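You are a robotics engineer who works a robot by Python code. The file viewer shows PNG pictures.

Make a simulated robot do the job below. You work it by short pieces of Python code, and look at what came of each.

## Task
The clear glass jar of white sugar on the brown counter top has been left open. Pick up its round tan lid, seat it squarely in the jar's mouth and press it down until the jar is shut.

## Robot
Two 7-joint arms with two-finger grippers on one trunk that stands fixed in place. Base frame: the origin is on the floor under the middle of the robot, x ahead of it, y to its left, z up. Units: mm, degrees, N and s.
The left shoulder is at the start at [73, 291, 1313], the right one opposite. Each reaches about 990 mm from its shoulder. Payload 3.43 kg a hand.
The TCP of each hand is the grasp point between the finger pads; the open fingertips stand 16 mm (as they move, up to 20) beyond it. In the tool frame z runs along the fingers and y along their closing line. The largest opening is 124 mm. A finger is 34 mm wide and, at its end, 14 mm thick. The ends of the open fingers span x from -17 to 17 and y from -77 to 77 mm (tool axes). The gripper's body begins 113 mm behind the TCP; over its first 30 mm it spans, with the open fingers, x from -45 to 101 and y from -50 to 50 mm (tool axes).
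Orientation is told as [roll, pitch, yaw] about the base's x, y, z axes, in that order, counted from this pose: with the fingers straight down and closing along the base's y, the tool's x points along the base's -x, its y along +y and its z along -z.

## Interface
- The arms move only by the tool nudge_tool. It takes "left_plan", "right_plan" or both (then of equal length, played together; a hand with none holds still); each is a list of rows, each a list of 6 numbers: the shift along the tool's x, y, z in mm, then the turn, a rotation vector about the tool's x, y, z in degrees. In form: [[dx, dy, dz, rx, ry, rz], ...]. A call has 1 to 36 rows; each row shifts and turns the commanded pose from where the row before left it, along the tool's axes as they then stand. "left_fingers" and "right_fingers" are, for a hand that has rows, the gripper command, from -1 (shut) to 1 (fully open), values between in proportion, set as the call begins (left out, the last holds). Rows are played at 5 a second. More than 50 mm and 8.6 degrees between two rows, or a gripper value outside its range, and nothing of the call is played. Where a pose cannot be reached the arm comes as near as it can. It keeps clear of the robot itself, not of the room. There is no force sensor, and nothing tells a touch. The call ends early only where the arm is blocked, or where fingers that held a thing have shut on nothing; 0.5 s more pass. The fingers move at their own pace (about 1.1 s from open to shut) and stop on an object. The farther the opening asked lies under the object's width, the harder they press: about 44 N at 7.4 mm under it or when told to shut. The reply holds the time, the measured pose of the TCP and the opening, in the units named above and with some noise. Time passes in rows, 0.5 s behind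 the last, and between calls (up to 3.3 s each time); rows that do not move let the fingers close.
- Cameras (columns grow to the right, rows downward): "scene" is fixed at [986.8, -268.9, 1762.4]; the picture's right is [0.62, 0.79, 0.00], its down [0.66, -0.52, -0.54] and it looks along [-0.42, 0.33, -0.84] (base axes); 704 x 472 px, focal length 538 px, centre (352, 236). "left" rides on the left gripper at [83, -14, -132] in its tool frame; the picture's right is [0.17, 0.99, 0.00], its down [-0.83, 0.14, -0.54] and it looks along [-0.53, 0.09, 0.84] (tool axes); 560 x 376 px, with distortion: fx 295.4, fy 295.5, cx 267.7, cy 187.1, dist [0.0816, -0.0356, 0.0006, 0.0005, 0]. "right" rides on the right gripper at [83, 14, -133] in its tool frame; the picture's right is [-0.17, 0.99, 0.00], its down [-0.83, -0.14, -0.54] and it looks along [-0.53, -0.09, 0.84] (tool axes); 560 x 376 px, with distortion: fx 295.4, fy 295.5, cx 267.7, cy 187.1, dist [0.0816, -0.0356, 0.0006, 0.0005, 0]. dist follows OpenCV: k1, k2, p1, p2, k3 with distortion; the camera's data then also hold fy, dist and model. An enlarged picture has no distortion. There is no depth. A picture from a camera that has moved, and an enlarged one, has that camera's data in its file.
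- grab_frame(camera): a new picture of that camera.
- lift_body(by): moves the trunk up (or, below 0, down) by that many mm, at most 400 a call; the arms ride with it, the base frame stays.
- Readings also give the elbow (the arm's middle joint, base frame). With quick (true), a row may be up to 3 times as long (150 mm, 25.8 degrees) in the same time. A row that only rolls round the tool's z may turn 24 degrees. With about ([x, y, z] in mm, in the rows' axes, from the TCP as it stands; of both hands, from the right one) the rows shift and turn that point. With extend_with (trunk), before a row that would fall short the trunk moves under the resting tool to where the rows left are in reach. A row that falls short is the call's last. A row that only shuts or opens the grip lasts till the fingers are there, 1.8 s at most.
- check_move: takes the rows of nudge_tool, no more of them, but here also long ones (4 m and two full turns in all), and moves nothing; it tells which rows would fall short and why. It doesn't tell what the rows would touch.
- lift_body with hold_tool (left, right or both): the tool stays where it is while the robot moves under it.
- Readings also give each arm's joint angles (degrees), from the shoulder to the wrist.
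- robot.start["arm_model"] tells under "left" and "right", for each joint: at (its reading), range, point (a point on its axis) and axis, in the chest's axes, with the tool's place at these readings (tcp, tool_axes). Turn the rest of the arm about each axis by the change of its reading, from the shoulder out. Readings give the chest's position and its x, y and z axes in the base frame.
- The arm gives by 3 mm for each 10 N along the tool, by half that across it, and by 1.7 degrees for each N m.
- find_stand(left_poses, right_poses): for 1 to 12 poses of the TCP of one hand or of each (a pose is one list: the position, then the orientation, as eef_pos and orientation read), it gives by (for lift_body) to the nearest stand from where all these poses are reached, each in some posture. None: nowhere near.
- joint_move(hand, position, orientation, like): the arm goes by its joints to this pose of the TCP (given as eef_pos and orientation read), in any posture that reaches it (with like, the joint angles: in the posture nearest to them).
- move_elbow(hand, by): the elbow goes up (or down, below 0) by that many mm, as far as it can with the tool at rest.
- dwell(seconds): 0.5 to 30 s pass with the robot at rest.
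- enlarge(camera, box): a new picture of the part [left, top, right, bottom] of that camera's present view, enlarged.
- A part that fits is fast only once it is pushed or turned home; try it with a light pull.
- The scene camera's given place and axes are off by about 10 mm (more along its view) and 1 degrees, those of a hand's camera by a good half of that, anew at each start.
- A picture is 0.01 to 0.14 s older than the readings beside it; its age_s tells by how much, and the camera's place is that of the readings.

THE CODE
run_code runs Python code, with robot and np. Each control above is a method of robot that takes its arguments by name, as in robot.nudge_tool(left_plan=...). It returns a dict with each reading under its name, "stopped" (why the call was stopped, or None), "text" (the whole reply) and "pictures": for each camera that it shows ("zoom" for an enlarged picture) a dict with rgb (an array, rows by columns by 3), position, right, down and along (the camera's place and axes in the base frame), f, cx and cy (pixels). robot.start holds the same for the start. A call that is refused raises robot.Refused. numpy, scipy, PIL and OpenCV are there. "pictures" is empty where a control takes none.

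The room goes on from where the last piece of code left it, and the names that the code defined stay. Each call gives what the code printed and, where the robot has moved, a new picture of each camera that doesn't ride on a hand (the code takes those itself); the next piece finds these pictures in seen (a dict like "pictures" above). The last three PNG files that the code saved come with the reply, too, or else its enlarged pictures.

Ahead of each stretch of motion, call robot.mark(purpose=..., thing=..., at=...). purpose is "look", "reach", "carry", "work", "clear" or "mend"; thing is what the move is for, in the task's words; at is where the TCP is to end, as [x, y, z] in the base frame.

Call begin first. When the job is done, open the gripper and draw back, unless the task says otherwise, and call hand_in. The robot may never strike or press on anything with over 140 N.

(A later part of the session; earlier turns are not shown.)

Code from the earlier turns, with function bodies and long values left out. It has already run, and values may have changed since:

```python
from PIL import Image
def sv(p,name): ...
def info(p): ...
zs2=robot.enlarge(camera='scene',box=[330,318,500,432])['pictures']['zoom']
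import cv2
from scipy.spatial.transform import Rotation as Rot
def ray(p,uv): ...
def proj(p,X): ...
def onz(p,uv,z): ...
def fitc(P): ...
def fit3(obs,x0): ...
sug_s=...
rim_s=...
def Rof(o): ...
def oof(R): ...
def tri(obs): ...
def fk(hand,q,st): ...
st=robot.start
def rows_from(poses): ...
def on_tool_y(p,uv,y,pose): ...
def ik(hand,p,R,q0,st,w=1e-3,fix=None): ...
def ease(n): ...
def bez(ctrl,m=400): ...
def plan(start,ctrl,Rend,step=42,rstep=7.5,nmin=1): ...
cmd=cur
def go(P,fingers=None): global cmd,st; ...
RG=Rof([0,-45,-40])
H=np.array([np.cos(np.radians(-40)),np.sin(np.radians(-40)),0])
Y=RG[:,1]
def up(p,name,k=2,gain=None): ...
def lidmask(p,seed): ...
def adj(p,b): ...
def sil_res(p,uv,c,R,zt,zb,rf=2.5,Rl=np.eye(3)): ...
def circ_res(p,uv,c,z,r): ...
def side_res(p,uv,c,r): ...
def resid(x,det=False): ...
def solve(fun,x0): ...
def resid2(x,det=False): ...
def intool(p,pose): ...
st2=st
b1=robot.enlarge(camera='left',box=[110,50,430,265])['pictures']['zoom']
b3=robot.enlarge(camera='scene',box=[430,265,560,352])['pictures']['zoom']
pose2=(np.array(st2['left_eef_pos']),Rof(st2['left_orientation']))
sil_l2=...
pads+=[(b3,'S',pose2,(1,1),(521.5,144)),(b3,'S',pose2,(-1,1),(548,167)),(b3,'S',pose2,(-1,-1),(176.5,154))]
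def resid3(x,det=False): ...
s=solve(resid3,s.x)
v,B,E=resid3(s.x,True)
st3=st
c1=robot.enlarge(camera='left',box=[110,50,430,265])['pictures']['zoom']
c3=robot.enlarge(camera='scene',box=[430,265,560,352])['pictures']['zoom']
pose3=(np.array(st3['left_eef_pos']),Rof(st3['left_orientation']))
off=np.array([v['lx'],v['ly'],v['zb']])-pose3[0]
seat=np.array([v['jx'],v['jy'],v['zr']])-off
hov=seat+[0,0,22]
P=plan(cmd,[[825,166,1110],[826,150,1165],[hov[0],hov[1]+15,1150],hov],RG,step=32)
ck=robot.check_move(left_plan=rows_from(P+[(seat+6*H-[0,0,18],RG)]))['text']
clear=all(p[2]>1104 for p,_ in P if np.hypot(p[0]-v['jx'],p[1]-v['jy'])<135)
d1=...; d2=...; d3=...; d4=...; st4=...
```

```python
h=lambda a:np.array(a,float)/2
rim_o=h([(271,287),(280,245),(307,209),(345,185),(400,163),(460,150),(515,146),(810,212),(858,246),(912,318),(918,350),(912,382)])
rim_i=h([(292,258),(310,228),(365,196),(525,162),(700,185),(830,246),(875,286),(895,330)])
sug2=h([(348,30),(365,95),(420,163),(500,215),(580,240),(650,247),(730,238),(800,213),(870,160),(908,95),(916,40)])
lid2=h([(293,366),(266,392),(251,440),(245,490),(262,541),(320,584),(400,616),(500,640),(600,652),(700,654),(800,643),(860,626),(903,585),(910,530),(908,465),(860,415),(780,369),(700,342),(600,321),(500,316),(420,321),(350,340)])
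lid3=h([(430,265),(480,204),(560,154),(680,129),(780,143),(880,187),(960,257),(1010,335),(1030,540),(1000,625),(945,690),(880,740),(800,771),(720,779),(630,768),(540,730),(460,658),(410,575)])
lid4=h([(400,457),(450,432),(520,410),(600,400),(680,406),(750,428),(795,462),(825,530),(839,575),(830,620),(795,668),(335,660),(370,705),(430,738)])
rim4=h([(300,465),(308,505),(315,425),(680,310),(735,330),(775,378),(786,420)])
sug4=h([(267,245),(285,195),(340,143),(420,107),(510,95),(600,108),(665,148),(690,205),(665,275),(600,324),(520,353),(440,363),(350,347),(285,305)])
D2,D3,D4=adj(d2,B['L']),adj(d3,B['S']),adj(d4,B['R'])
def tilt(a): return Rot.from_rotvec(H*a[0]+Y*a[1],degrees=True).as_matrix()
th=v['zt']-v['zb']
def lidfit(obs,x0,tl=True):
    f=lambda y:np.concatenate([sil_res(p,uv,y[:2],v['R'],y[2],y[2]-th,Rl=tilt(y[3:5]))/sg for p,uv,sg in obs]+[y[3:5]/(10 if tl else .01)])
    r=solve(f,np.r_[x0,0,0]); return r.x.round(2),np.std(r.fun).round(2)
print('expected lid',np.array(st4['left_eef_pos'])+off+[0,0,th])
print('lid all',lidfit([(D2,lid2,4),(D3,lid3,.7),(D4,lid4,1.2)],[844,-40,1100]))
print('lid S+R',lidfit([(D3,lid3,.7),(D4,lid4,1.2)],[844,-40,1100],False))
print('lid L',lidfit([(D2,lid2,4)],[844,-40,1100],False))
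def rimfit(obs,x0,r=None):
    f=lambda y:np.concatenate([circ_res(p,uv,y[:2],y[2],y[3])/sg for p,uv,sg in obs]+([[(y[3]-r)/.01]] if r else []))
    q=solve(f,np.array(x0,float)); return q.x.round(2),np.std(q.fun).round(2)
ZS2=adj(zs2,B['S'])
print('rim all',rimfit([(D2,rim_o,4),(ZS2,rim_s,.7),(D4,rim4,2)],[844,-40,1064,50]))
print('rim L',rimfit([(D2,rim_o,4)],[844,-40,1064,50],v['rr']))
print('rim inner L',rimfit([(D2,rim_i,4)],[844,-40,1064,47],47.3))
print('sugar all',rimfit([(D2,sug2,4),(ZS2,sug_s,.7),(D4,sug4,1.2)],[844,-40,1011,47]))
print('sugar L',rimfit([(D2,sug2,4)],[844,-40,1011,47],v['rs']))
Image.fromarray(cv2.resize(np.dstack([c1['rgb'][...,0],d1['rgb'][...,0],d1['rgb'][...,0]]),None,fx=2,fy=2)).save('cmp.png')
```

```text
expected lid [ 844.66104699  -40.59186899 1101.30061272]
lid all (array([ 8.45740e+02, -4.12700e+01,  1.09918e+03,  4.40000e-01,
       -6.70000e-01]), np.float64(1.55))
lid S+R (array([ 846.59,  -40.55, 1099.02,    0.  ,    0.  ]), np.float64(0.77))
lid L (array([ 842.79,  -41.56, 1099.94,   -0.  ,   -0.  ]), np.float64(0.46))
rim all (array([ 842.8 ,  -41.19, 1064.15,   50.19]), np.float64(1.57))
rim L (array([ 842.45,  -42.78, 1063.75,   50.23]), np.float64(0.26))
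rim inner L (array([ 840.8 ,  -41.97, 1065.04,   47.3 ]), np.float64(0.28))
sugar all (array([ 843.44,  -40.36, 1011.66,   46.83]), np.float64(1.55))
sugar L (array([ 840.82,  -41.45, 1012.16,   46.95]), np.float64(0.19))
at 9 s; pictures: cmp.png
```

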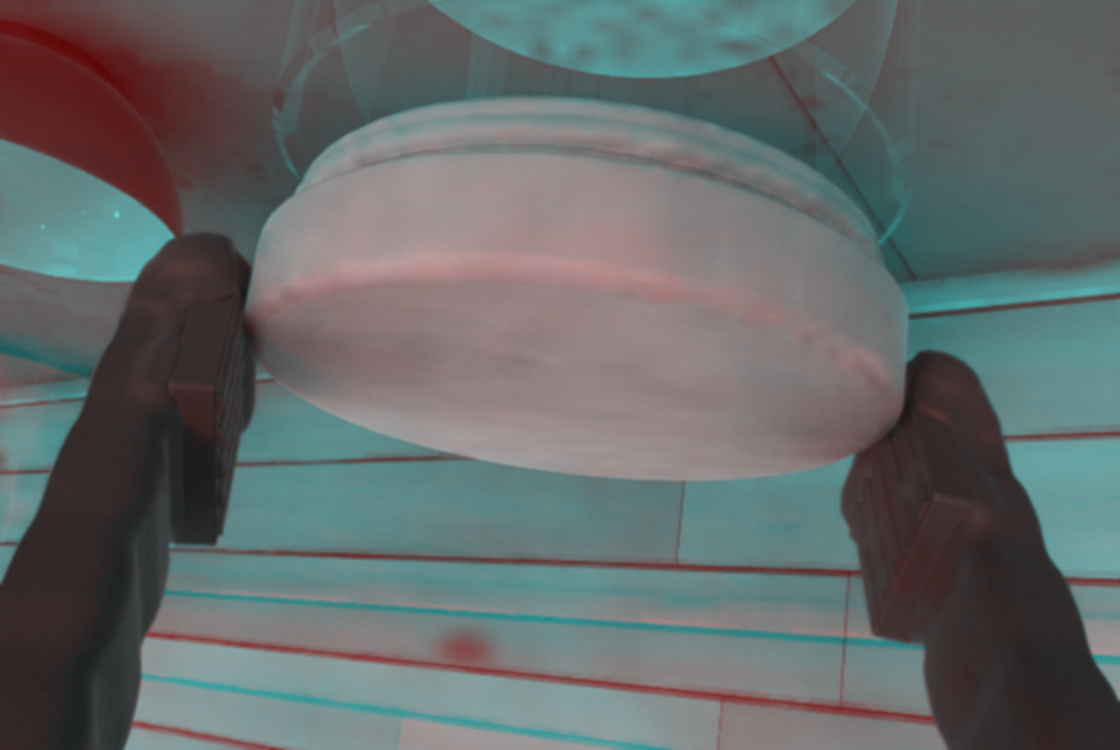

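```python
tgt=cmd[0]+[-2.0,0,0]; tgt[2]=1090.5
robot.mark(purpose='carry',thing='round tan lid',at=tgt.round(0).tolist())
P=[cmd]+[(np.array([cmd[0][0]-2.0*a,tgt[1],zz]),RG) for a,zz in ((.6,1103.5),(1,1099),(1,1095),(1,1092.3),(1,1090.5))]
go(P); st5=st
def look(tag):
    a=robot.enlarge(camera='left',box=[110,0,430,215])['pictures']['zoom']; up(a,tag+'2.png')
    b=robot.enlarge(camera='scene',box=[330,318,500,432])['pictures']['zoom']; up(b,tag+'3.png')
    c=robot.enlarge(camera='right',box=[300,270,430,357])['pictures']['zoom']; up(c,tag+'4.png')
    return a,b,c
e2,e3,e4=look('e')
```

```text
time: 10.6
left_eef_pos: [840.1, -37.7, 1089.9]
left_orientation: [-0.1, -44.9, -39.7]
left_grip_width: 99.7
left_joint angles: [127.6, 3.5, -116.3, 57.3, -30.6, 6.8, 116.4]
left_elbow: [452.4, 285.3, 1371.9]
right_eef_pos: [411.1, -139.0, 1252.9]
right_orientation: [0.0, -0.1, 0.0]
right_grip_width: 124.0
right_joint angles: [169.4, 23.1, -106.0, 119.3, -70.0, 45.1, -172.5]
right_elbow: [298.7, -413.9, 1599.3]
left joints allow a turn about the tool's z of: [310.0, -160.0]
trunk travel left (down, up): [-467.0, 123.0]
chest position: [54.8, -0.6, 1319.9]
chest axes: [[0.8974, 0.0, -0.4412], [0.0, 1.0, 0.0001], [0.4412, -0.0001, 0.8974]]
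stopped None cmd [ 838.9  -38.  1090.5] [  0. -45. -40.]
at 11 s; pictures: scene, e2.png, e3.png, e4.png
```

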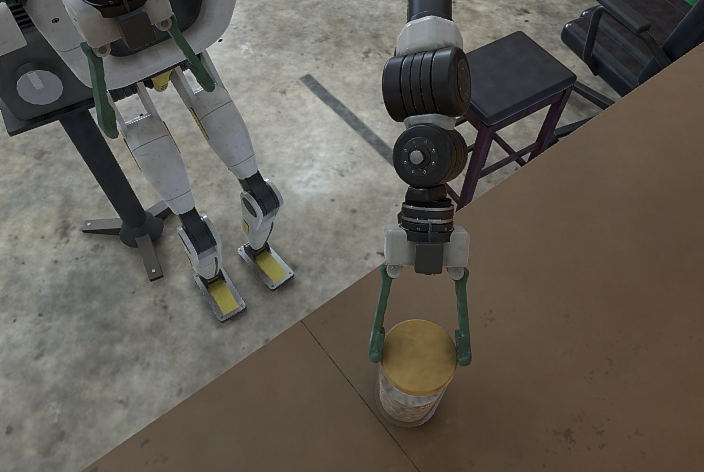

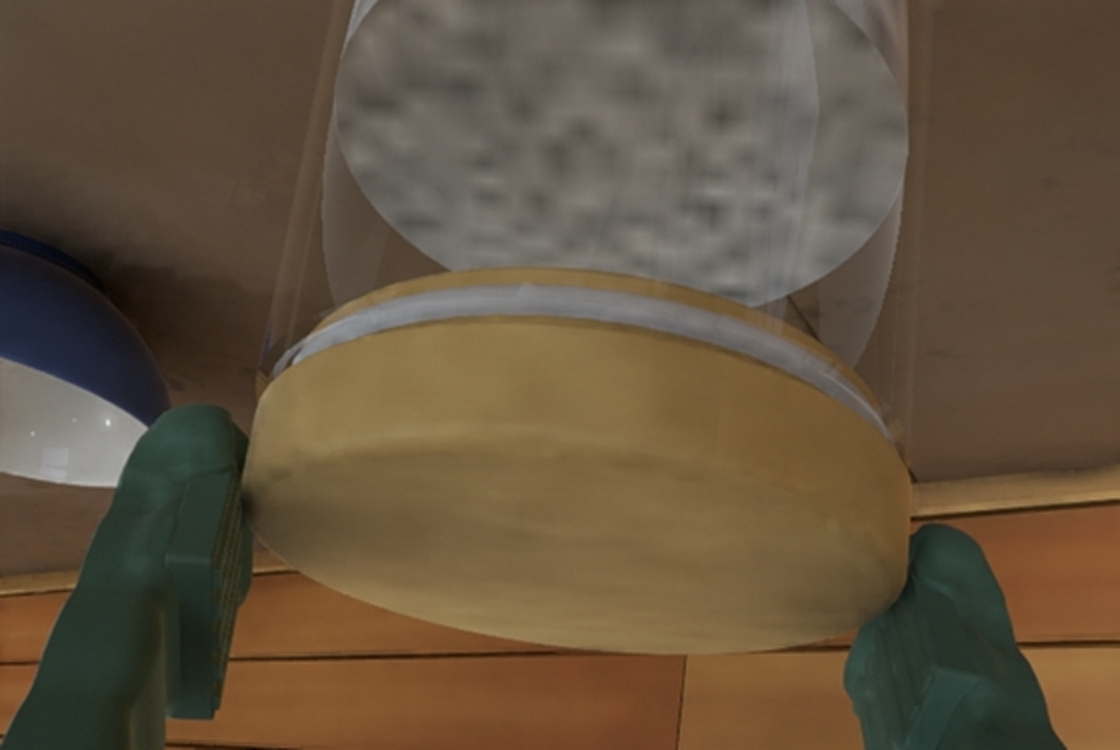

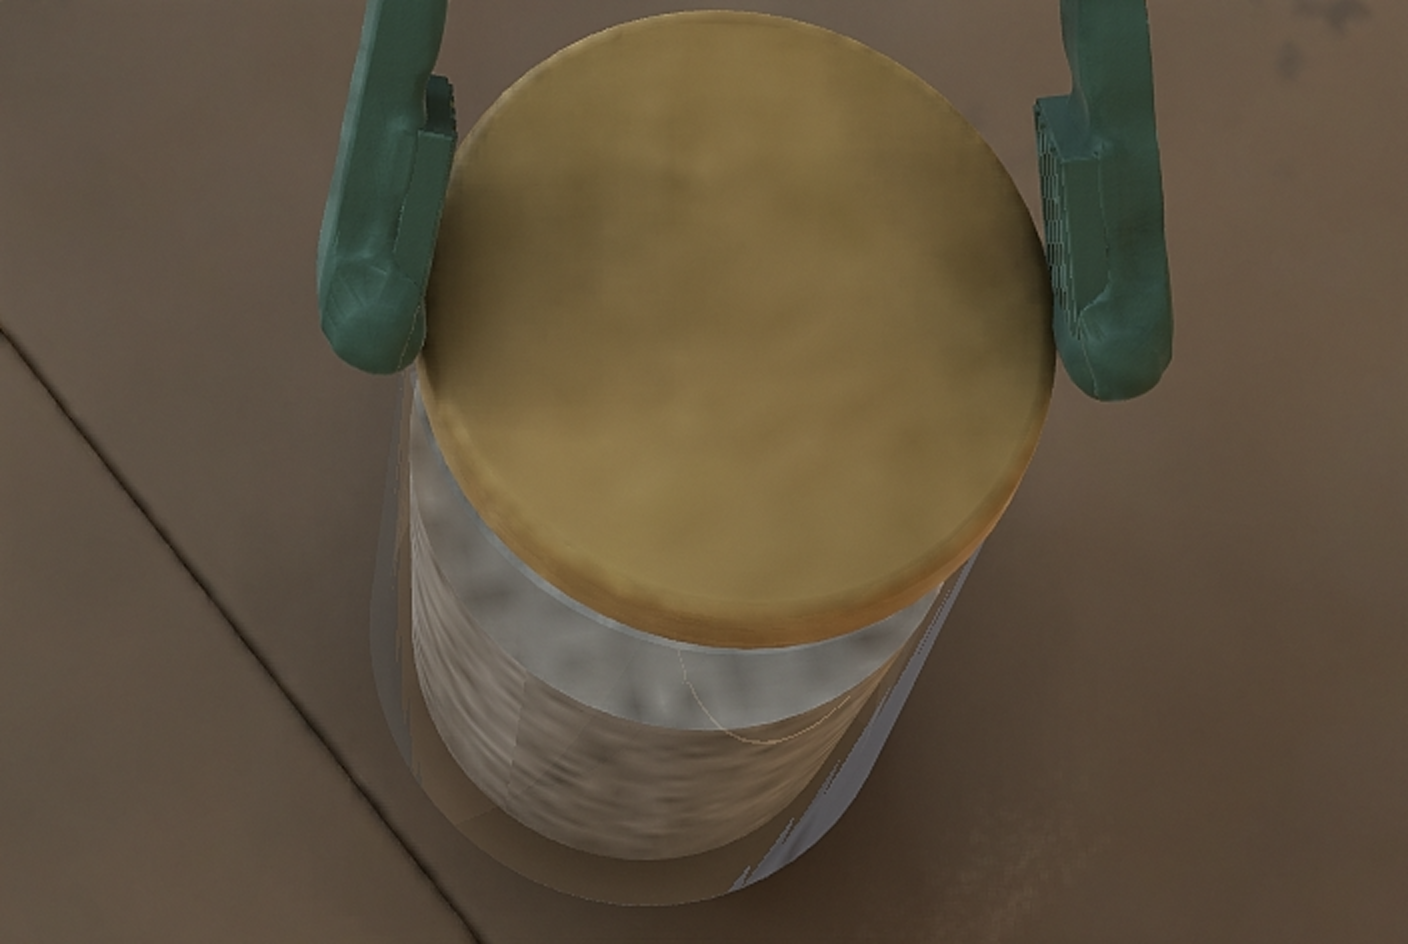

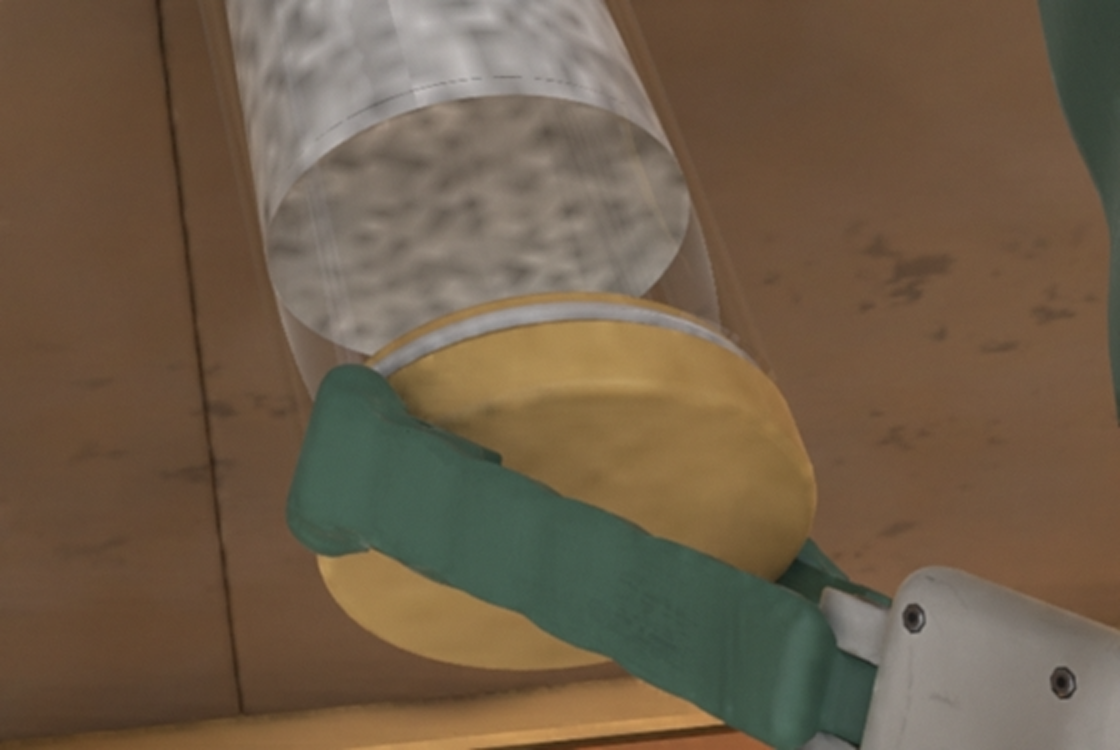

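```python
base=cmd[0]-0.7*Y
def pz(zz): 
    p=base.copy(); p[2]=zz; return (p+H*max(0,1086-zz)*0.28,RG)
robot.mark(purpose='work',thing='round tan lid',at=[840,-38,1085])
go([cmd]+[pz(zz) for zz in (1088.5,1086.3,1084.2,1082.2,1080.5)]); st6=st
g2,g3,g4=look('g')
```

```text
time: 11.9
left_eef_pos: [839.1, -37.2, 1086.9]
left_orientation: [-0.1, -45.5, -39.8]
left_grip_width: 99.7
left_joint angles: [126.9, 3.6, -116.2, 57.3, -30.1, 6.1, 116.1]
left_elbow: [455.8, 287.5, 1368.1]
right_eef_pos: [409.9, -137.1, 1255.7]
right_orientation: [0.0, -0.1, 0.0]
right_grip_width: 124.0
right_joint angles: [169.3, 23.1, -106.0, 119.3, -70.0, 45.1, -172.5]
right_elbow: [300.4, -413.0, 1598.5]
left joints allow a turn about the tool's z of: [310.0, -170.0]
trunk travel left (down, up): [-467.0, 123.0]
chest position: [53.3, 0.6, 1319.5]
chest axes: [[0.898, -0.0001, -0.44], [0.0, 1.0, -0.0003], [0.44, 0.0003, 0.898]]
stopped None cmd [ 839.6  -39.6 1080.5] [  0. -45. -40.]
at 12 s; pictures: scene, g2.png, g3.png, g4.png
```

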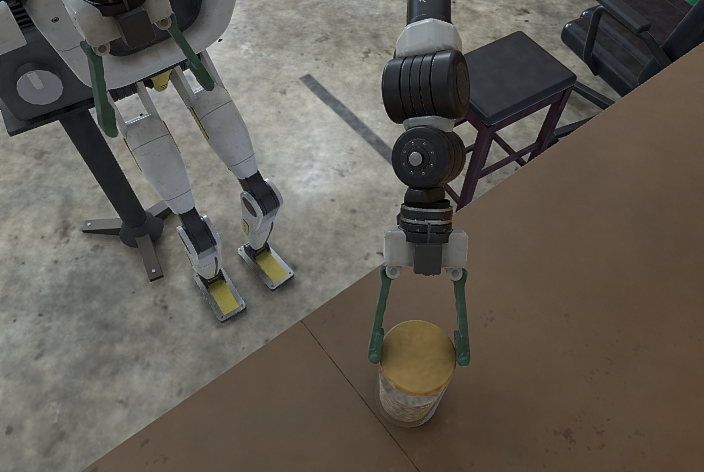

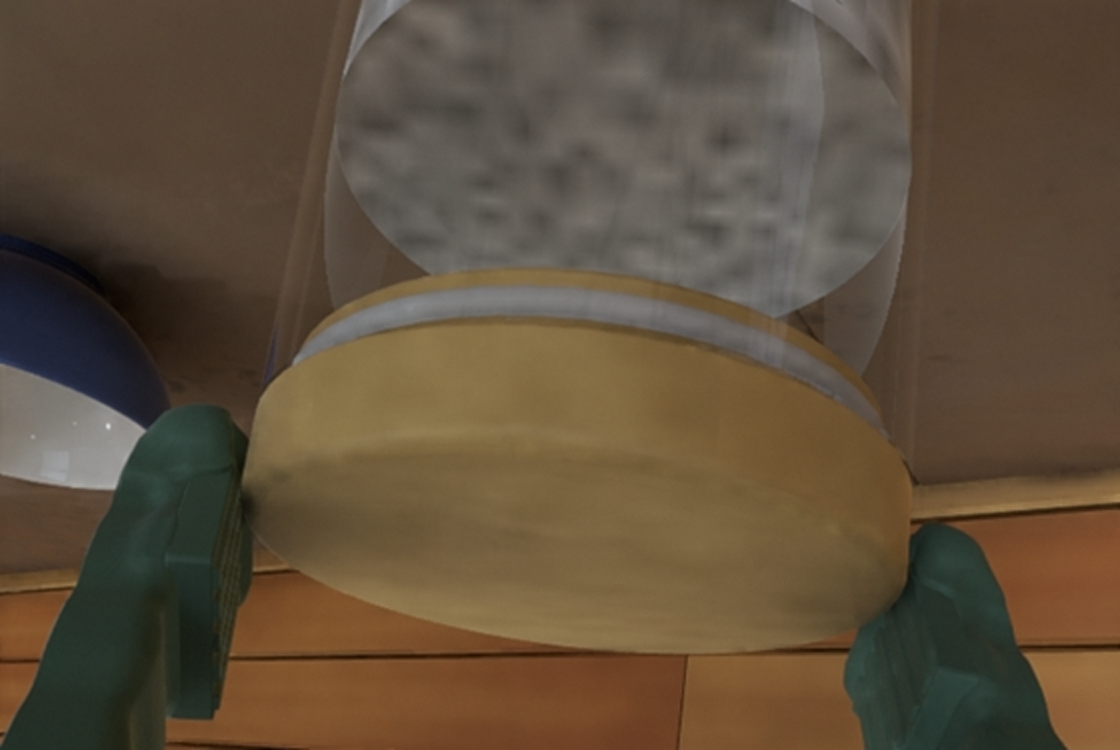

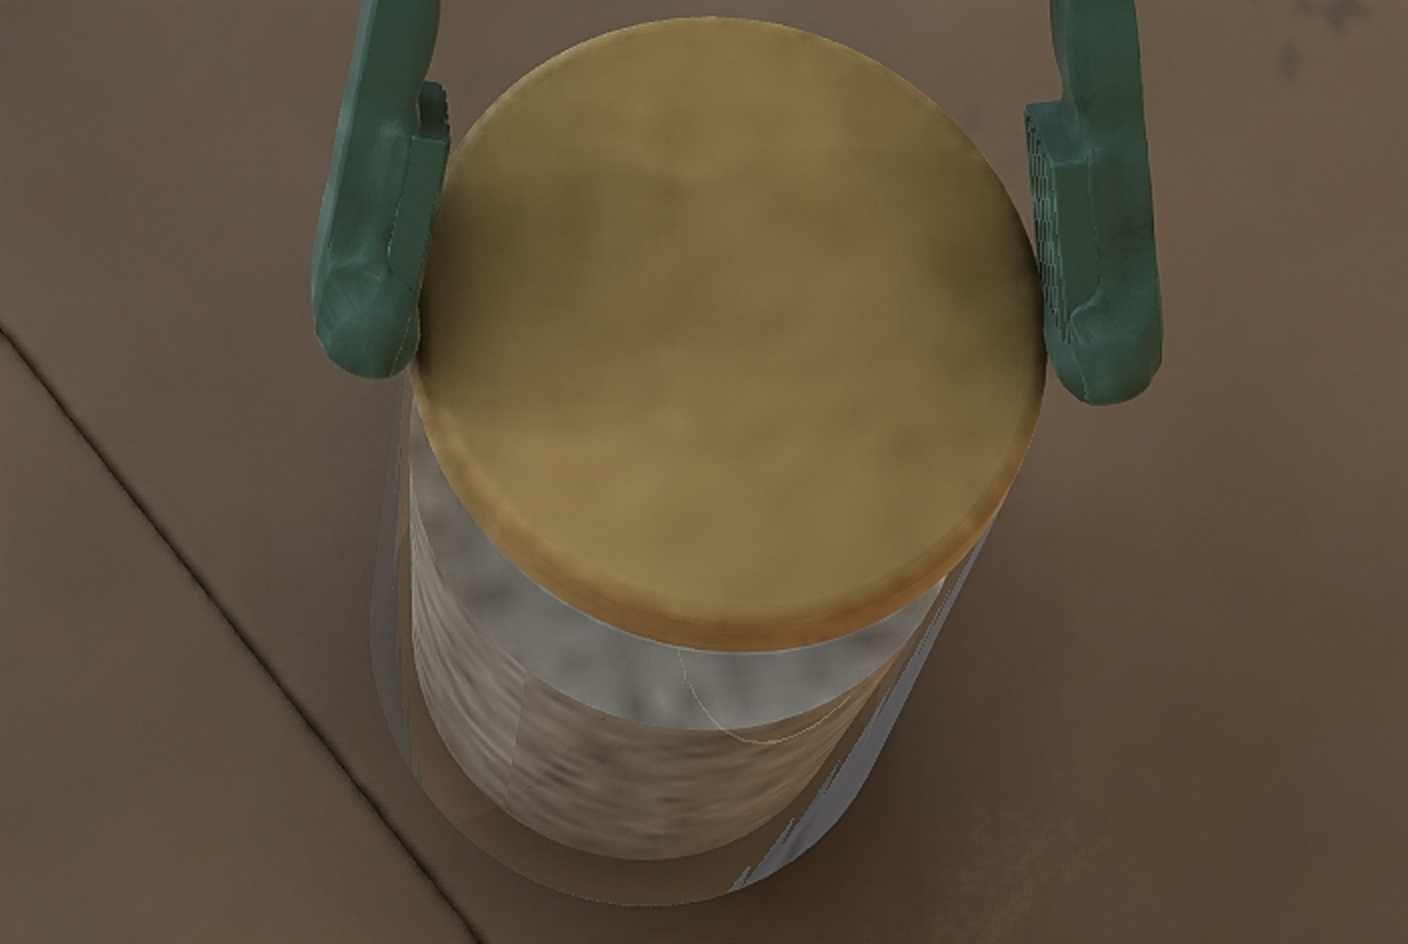

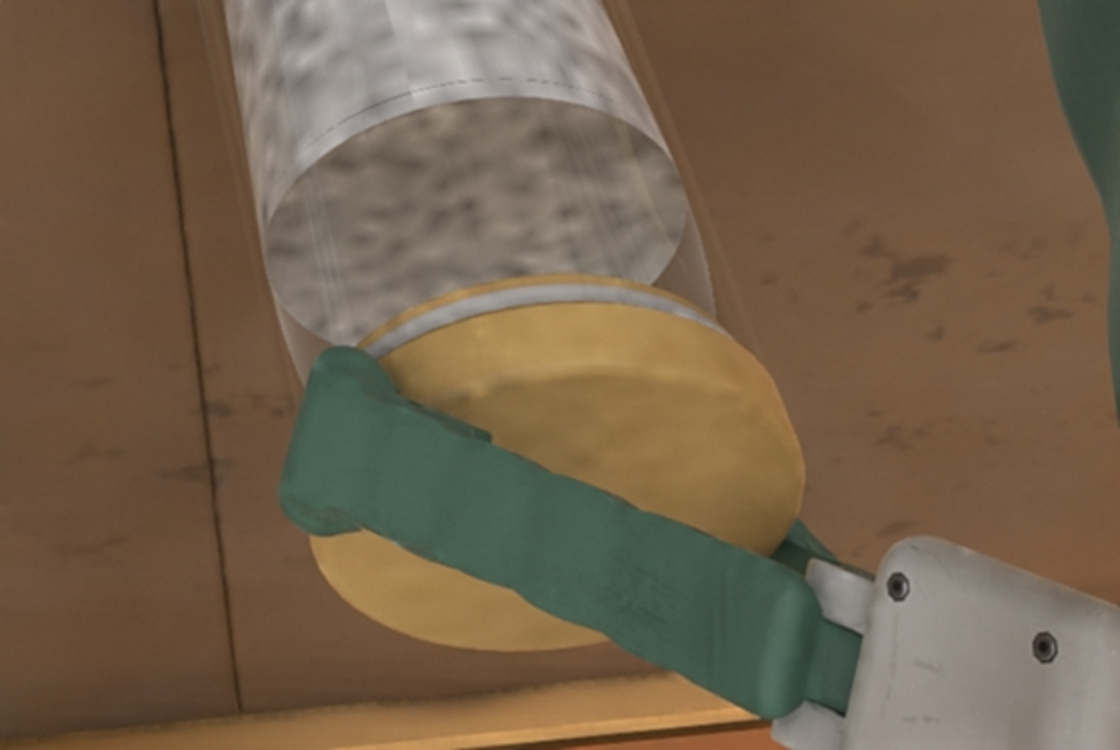

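```python
def edges():
    a=robot.enlarge(camera='left',box=[150,75,243,137])['pictures']['zoom']
    b=robot.enlarge(camera='left',box=[310,95,403,157])['pictures']['zoom']
    return np.hstack([a['rgb'],b['rgb']])
E6=edges()
robot.mark(purpose='work',thing='round tan lid',at=[840,-38,1085])
go([cmd]+[pz(zz) for zz in (1078.5,1076.5,1074.5)]); st7=st
h2,h3,h4=look('h')
E7=edges()
up(h2,'h2.png');up(h3,'h3.png')
Image.fromarray(np.clip((np.vstack([E6,E7]).astype(float)-40)*2,0,255).astype(np.uint8)).save('edges.png')
```

```text
time: 12.7
left_eef_pos: [840.7, -39.0, 1086.5]
left_orientation: [-0.2, -45.5, -39.7]
left_grip_width: 99.7
left_joint angles: [126.6, 3.5, -116.1, 56.7, -30.0, 6.3, 115.9]
left_elbow: [453.6, 283.9, 1369.4]
right_eef_pos: [408.5, -137.8, 1254.5]
right_orientation: [0.0, -0.2, 0.0]
right_grip_width: 124.0
right_joint angles: [169.3, 23.1, -106.0, 119.3, -70.0, 45.1, -172.5]
right_elbow: [300.4, -413.0, 1598.5]
left joints allow a turn about the tool's z of: [310.0, -170.0]
trunk travel left (down, up): [-467.0, 123.0]
chest position: [51.1, 1.7, 1321.5]
chest axes: [[0.8985, -0.0002, -0.4391], [0.0, 1.0, -0.0006], [0.4391, 0.0005, 0.8985]]
stopped None cmd [ 840.9  -40.7 1074.5] [  0. -45. -40.]
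at 13 s; pictures: scene, h2.png, h3.png, edges.png
```

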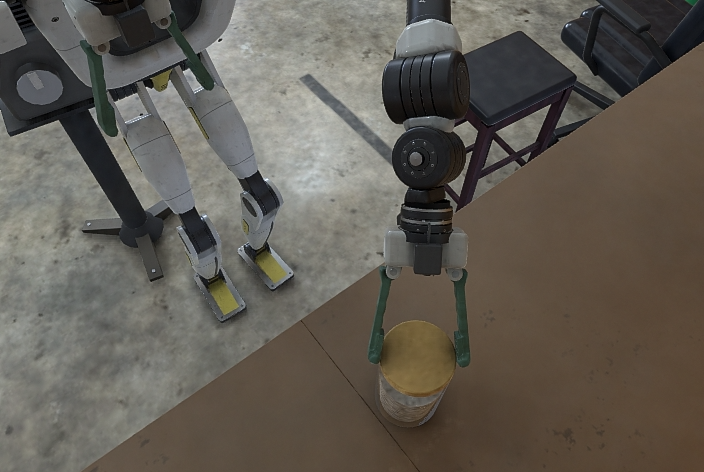

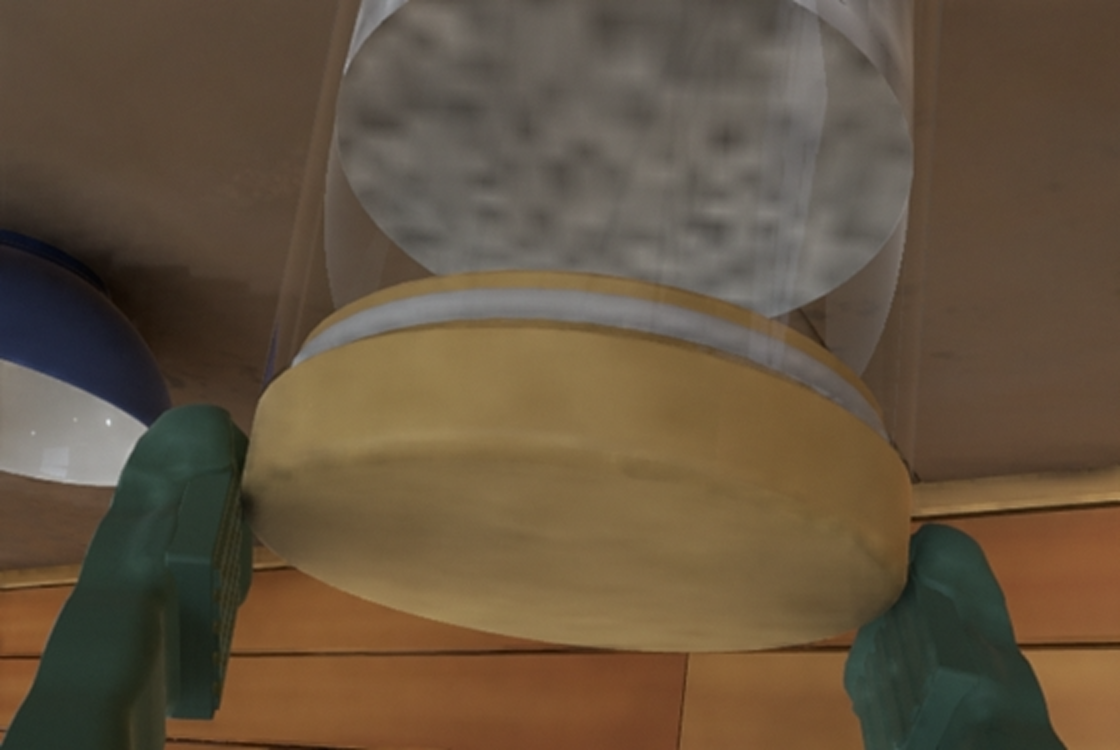

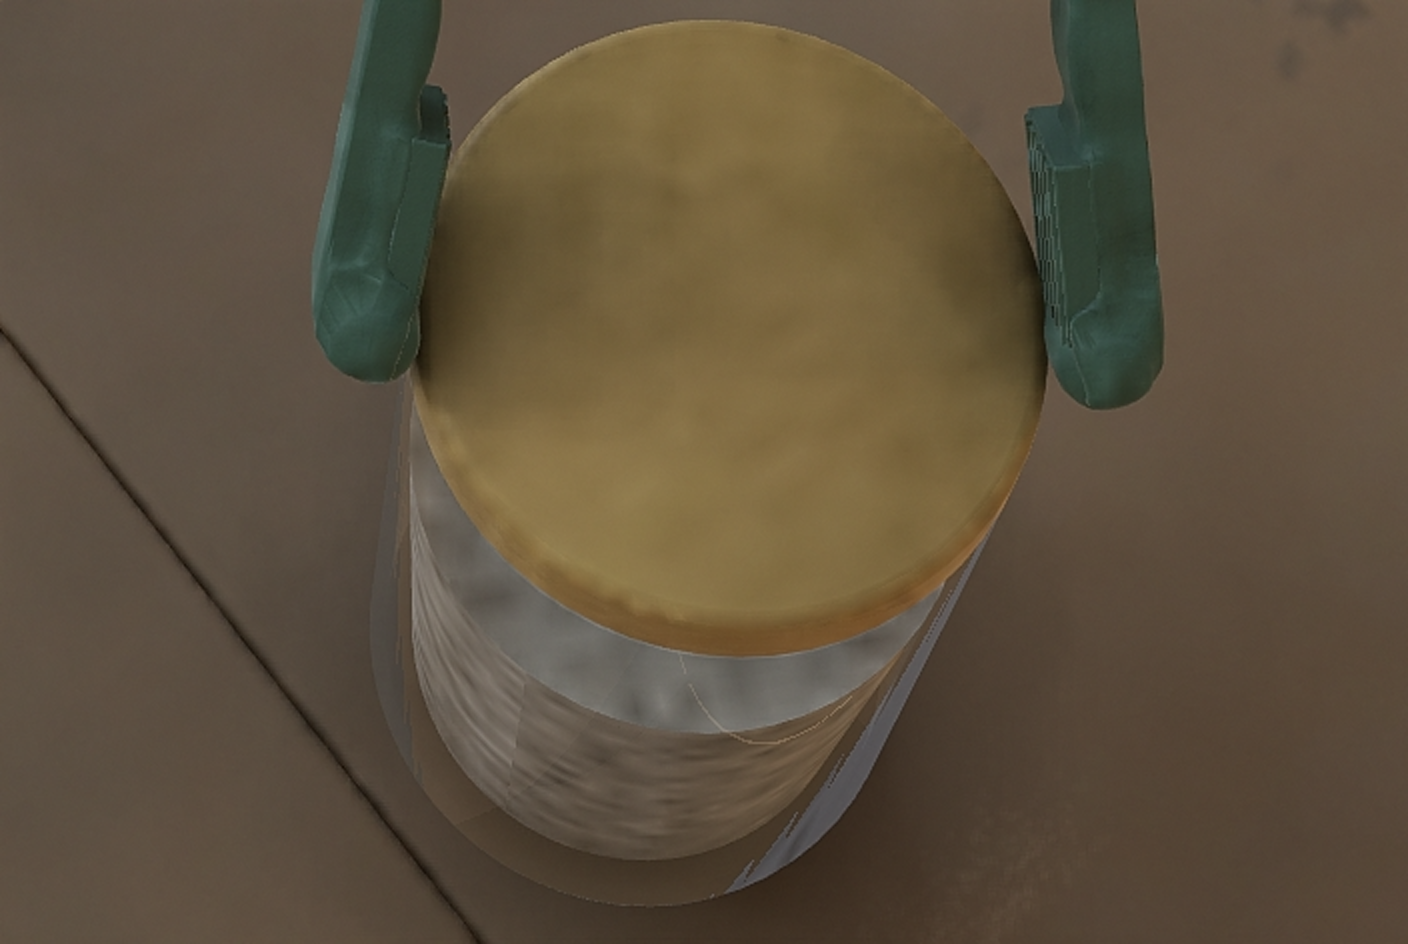

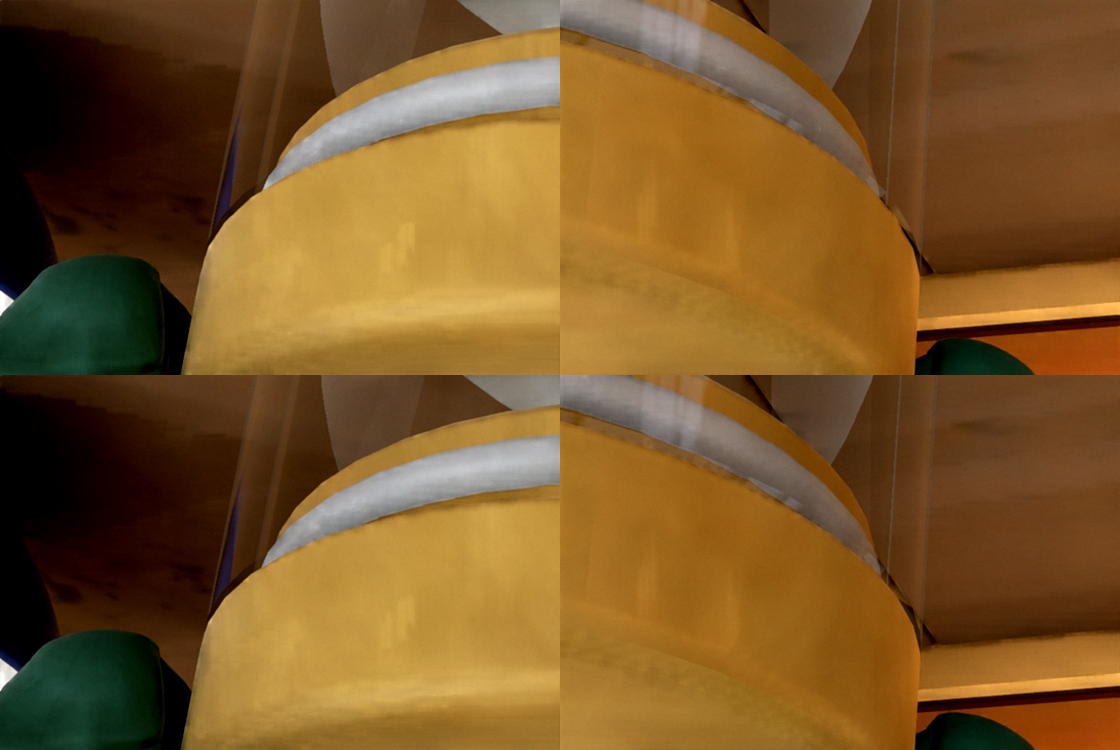

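```python
robot.mark(purpose='work',thing='round tan lid',at=[839,-38,1089])
go([cmd]+[pz(zz) for zz in (1078,1082.5,1086,1088,1089.3)]); st8=st
i2,i3,i4=look('i')
E8=edges()
up(i2,'i2.png');up(i3,'i3.png')
Image.fromarray(np.clip((np.vstack([E7,E8]).astype(float)-40)*2,0,255).astype(np.uint8)).save('edges.png')
```

```text
time: 14.1
left_eef_pos: [839.1, -39.2, 1091.2]
left_orientation: [-0.2, -45.1, -39.9]
left_grip_width: 99.7
left_joint angles: [127.2, 3.5, -115.6, 57.0, -31.1, 6.5, 115.8]
left_elbow: [453.5, 281.6, 1370.4]
right_eef_pos: [410.9, -138.4, 1253.3]
right_orientation: [0.0, -0.1, 0.0]
right_grip_width: 124.0
right_joint angles: [169.4, 23.1, -106.0, 119.3, -70.0, 45.1, -172.5]
right_elbow: [299.8, -412.8, 1598.6]
left joints allow a turn about the tool's z of: [310.0, -160.0]
trunk travel left (down, up): [-467.0, 123.0]
chest position: [54.0, -0.6, 1319.9]
chest axes: [[0.8976, 0.0, -0.4409], [0.0, 1.0, 0.0], [0.4409, 0.0, 0.8976]]
stopped None cmd [ 838.4  -38.6 1089.3] [  0. -45. -40.]
at 14 s; pictures: scene, i2.png, i3.png, edges.png
```

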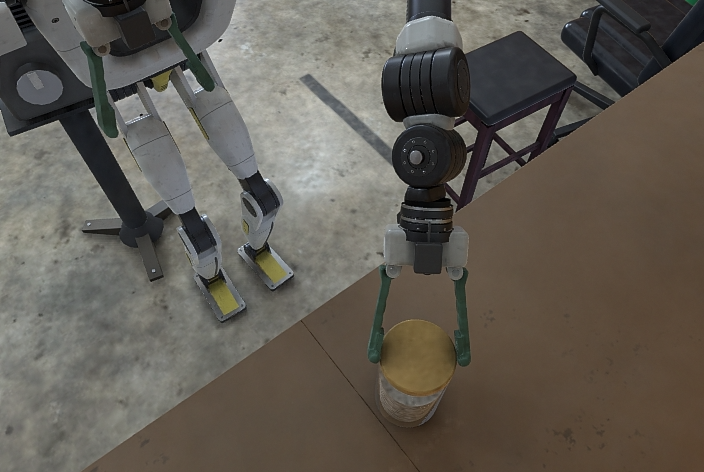

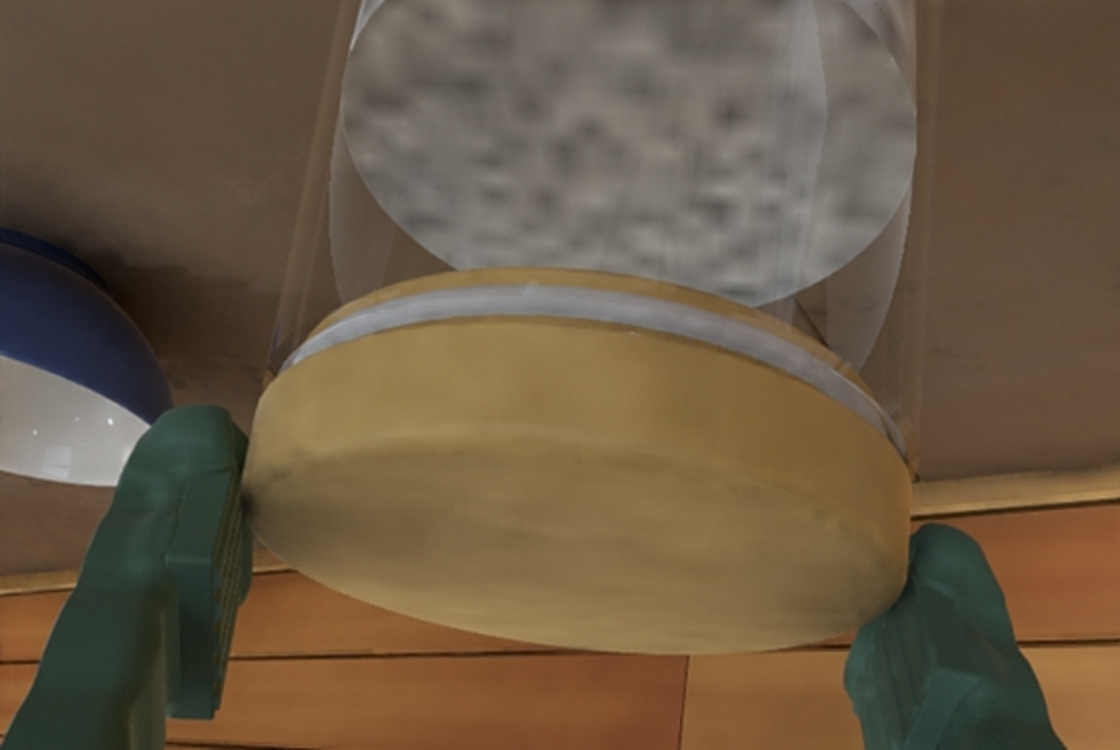

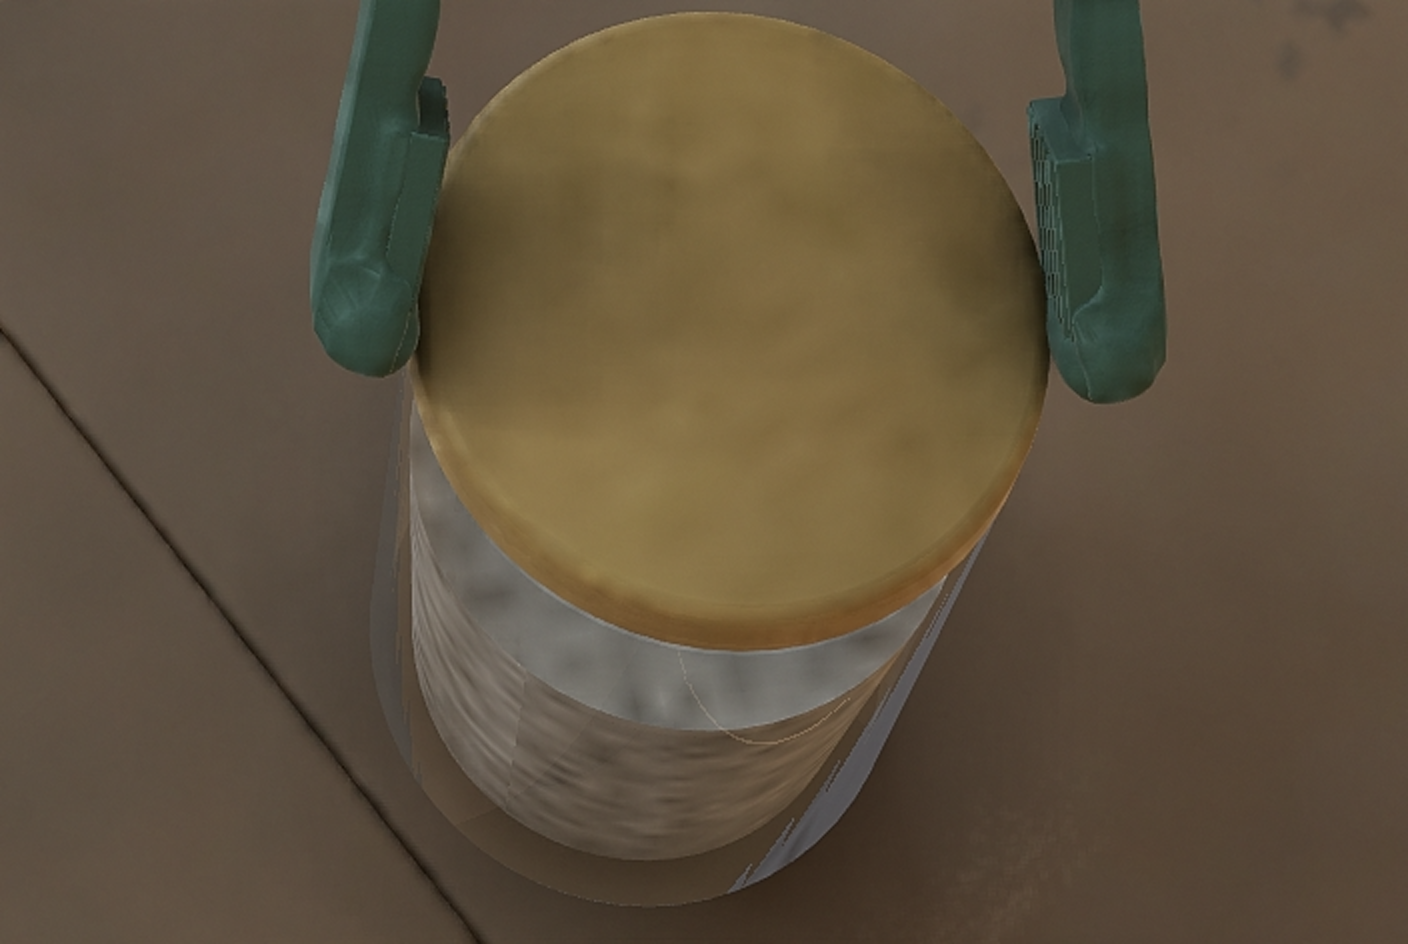

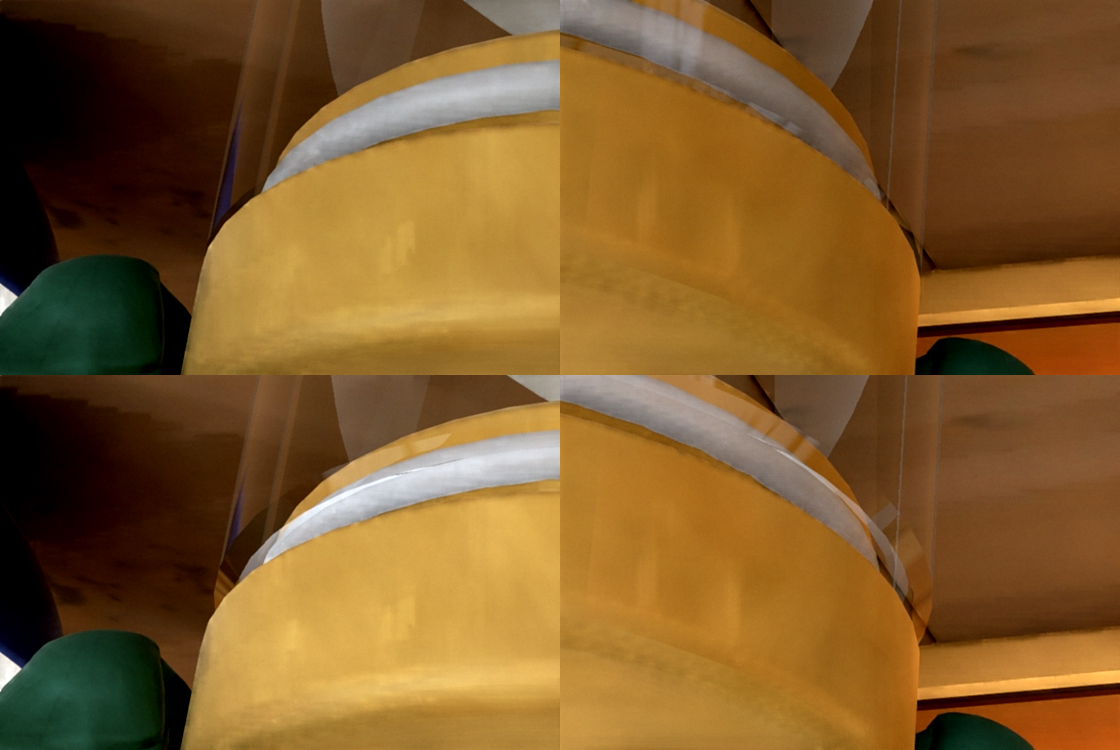

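```python
from scipy.ndimage import map_coordinates, gaussian_filter
def edge_pts(p,c,z,r,angs,chan,w=5):
    im=gaussian_filter(chan(p['rgb'].astype(float)),0.7); out=[]
    for a in np.radians(angs):
        X=lambda rr,aa:proj(p,[c[0]+rr*np.cos(aa),c[1]+rr*np.sin(aa),z])[0]
        u=X(r,a); t=X(r,a+.01)-u; n=np.array([t[1],-t[0]]); n/=np.linalg.norm(n)
        if n@(X(r+1,a)-u)<0: n=-n
        if not(w+2<u[0]<im.shape[1]-w-2 and w+2<u[1]<im.shape[0]-w-2): continue
        ss=np.arange(-w,w,.1); Q=u+ss[:,None]*n-.5
        val=map_coordinates(im,[Q[:,1],Q[:,0]],order=3); g=-np.gradient(val)
        out.append(u+ss[g.argmax()]*n)
    return np.array(out)
def ecc(a,b,box,mode=cv2.MOTION_TRANSLATION):
    x0,y0,x1,y1=box; g=lambda p:cv2.cvtColor(p['rgb'],cv2.COLOR_RGB2GRAY).astype(np.float32)
    W=np.array([[1,0,x0],[0,1,y0]],np.float32)
    _,W=cv2.findTransformECC(g(a)[y0:y1,x0:x1].copy(),g(b),W,mode,(3,200,1e-6),None,3)
    return (W[:,2]-[x0,y0]).round(2)
for nm,p2,p3 in (('e',e2,e3),('g',g2,g3),('h',h2,h3),('i',i2,i3)):
    print(nm,'hand cam: sugarL',ecc(g2,p2,(160,50,200,120)),'sugarR',ecc(g2,p2,(425,50,465,140)),'lid near',ecc(g2,p2,(170,150,420,200)),'lid far',ecc(g2,p2,(150,290,420,335)),
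      '| scene: lid top',ecc(g3,p3,(250,3,480,70)),'sugar edge',ecc(g3,p3,(240,335,440,375)),'bottom',ecc(g3,p3,(215,390,420,460)))
```

```text
e hand cam: sugarL [ -0.68 -10.31] sugarR [ -1.56 -10.52] lid near [-0.01 -0.35] lid far [-1.42 -0.04] | scene: lid top [ 3.69 -3.42] sugar edge [-0.01 -0.1 ] bottom [ 0.03 -0.02]
g hand cam: sugarL [ 0.01 -0.01] sugarR [-0.    0.01] lid near [0.03 0.02] lid far [-0.01  0.  ] | scene: lid top [0.02 0.  ] sugar edge [-0.01 -0.02] bottom [-0.01  0.01]
h hand cam: sugarL [ 0.1  -1.07] sugarR [ 0.83 -0.67] lid near [-0.32  1.11] lid far [ 0.01 -1.13] | scene: lid top [0.35 1.49] sugar edge [-0.06  1.1 ] bottom [-0.15  0.16]
i hand cam: sugarL [  2.8  -11.05] sugarR [  2.53 -11.63] lid near [ 1.22 -0.25] lid far [-1.67 -0.26] | scene: lid top [ 0.39 -2.51] sugar edge [0.05 0.12] bottom [0.09 0.16]
at 14 s; pictures: none, as the robot has not moved
```

```python
G3=adj(g3,B['S'])
chan=lambda im:im[...,1]-im[...,2]
lg=h([(470,140),(530,77),(610,32),(710,16),(810,32),(900,78),(970,148),(1020,228),(1040,420),(1010,497),(960,565),(890,619),(820,644),(740,651),(660,640),(580,609),(500,553),(440,470)])
# refine along the normal
ctr=lg.mean(0); im=gaussian_filter(chan(g3['rgb'].astype(float)),.7); out=[]
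for u in lg:
    n=(u-ctr)/np.linalg.norm(u-ctr); ss=np.arange(-4,4,.1); Q=u+ss[:,None]*n-.5
    out.append(u+ss[(-np.gradient(map_coordinates(im,[Q[:,1],Q[:,0]],order=3))).argmax()]*n)
out=np.array(out)
rc=rimfit([(ZS2,rim_s,.7)],[844,-40,1064,50],v['rr']); print('rim',rc)
zr_=rc[0][2]
r=solve(lambda y:sil_res(G3,out,y[:2],y[2],zr_+th,zr_),np.array([844,-40,49.3])); print('lid',r.x,np.std(r.fun))
d=np.r_[r.x[:2]-rc[0][:2],0]; print('H',d@H,'Y',d@Y)
for zz in (1011,1012): print(fitc(onz(ZS2,sug_s,zz)))
```

```text
rim (array([ 843.54,  -40.82, 1064.98,   50.23]), np.float64(0.62))
lid [843.56697157 -40.27296645  49.95299747] 0.12187503200370547
H -0.3309649687111195 Y 0.43638900358167554
(array([843.80386343, -39.39875876]), np.float64(46.97130543071991), np.float64(0.5982840599135991))
(array([844.00051652, -39.69839844]), np.float64(46.90780686259042), np.float64(0.5974752643991748))
at 14 s; pictures: none, as the robot has not moved
```

```python
def pz(zz): 
    p=base.copy(); p[2]=zz; return (p+H*max(0,1086-zz)*0.21,RG)
robot.mark(purpose='work',thing='round tan lid',at=[839,-39,1104])
go([cmd]+[pz(zz) for zz in (1093,1099,1104)]); st9=st
j2=robot.enlarge(camera='left',box=[110,0,430,215])['pictures']['zoom']; up(j2,'j2.png')
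robot.mark(purpose='work',thing='round tan lid',at=[839,-39,1086])
go([cmd]+[pz(zz) for zz in (1100.5,1096,1092,1088.5,1085.5,1082.5,1079.5,1076.5,1074,1071.5,1069.5,1069.5,1069.5)]); st10=st
k2,k3,k4=look('k'); E10=edges()
def rep(nm,p2,p3):
    print(nm,'hand cam: sugarL',ecc(g2,p2,(160,50,200,120)),'sugarR',ecc(g2,p2,(425,50,465,140)),'lid near',ecc(g2,p2,(170,150,420,200)),'lid far',ecc(g2,p2,(150,290,420,335)),
      '| scene: lid top',ecc(g3,p3,(250,3,480,70)),'sugar edge',ecc(g3,p3,(240,335,440,375)),'bottom',ecc(g3,p3,(215,390,420,460)))
rep('k',k2,k3)
up(j2,'j2.png');up(k2,'k2.png')
Image.fromarray(np.clip((np.vstack([E7,E10]).astype(float)-40)*2,0,255).astype(np.uint8)).save('edges.png')
```

```text
time: 15.2
left_eef_pos: [840.0, -38.2, 1104.4]
left_orientation: [-0.1, -45.0, -39.8]
left_grip_width: 99.7
left_joint angles: [128.5, 3.5, -116.3, 57.4, -31.1, 7.4, 117.0]
left_elbow: [453.0, 288.0, 1383.9]
right_eef_pos: [412.5, -138.6, 1253.7]
right_orientation: [0.0, 0.0, 0.0]
right_grip_width: 124.0
right_joint angles: [169.0, 23.1, -106.1, 119.4, -69.8, 44.8, -172.4]
right_elbow: [303.0, -413.4, 1601.5]
left joints allow a turn about the tool's z of: [310.0, -160.0]
trunk travel left (down, up): [-467.0, 123.0]
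chest position: [54.4, -0.2, 1321.6]
chest axes: [[0.8988, 0.0, -0.4384], [0.0, 1.0, 0.0], [0.4384, 0.0, 0.8988]]
stopped None cmd [ 838.4  -38.6 1104. ] [  0. -45. -40.]
time: 17.9
left_eef_pos: [838.6, -38.2, 1086.2]
left_orientation: [-0.2, -46.1, -39.7]
left_grip_width: 99.7
left_joint angles: [125.9, 3.5, -115.9, 56.6, -29.4, 5.7, 115.5]
left_elbow: [452.8, 285.6, 1365.9]
right_eef_pos: [407.7, -136.0, 1253.9]
right_orientation: [0.0, -0.2, 0.0]
right_grip_width: 124.0
right_joint angles: [168.9, 23.1, -106.1, 119.5, -69.8, 44.8, -172.4]
right_elbow: [303.0, -413.4, 1601.5]
left joints allow a turn about the tool's z of: [310.0, -170.0]
trunk travel left (down, up): [-467.0, 123.0]
chest position: [49.4, 2.2, 1323.1]
chest axes: [[0.9002, -0.0004, -0.4354], [0.0, 1.0, -0.0008], [0.4354, 0.0007, 0.9002]]
stopped None cmd [ 841.1  -40.8 1069.5] [  0. -45. -40.]
k hand cam: sugarL [ 0.19 -2.82] sugarR [ 2.14 -1.61] lid near [-0.65  2.94] lid far [-9.81 -5.12] | scene: lid top [-0.1   3.08] sugar edge [-0.55  2.61] bottom [-0.18  0.78]
at 18 s; pictures: scene, j2.png, k2.png, edges.png
```

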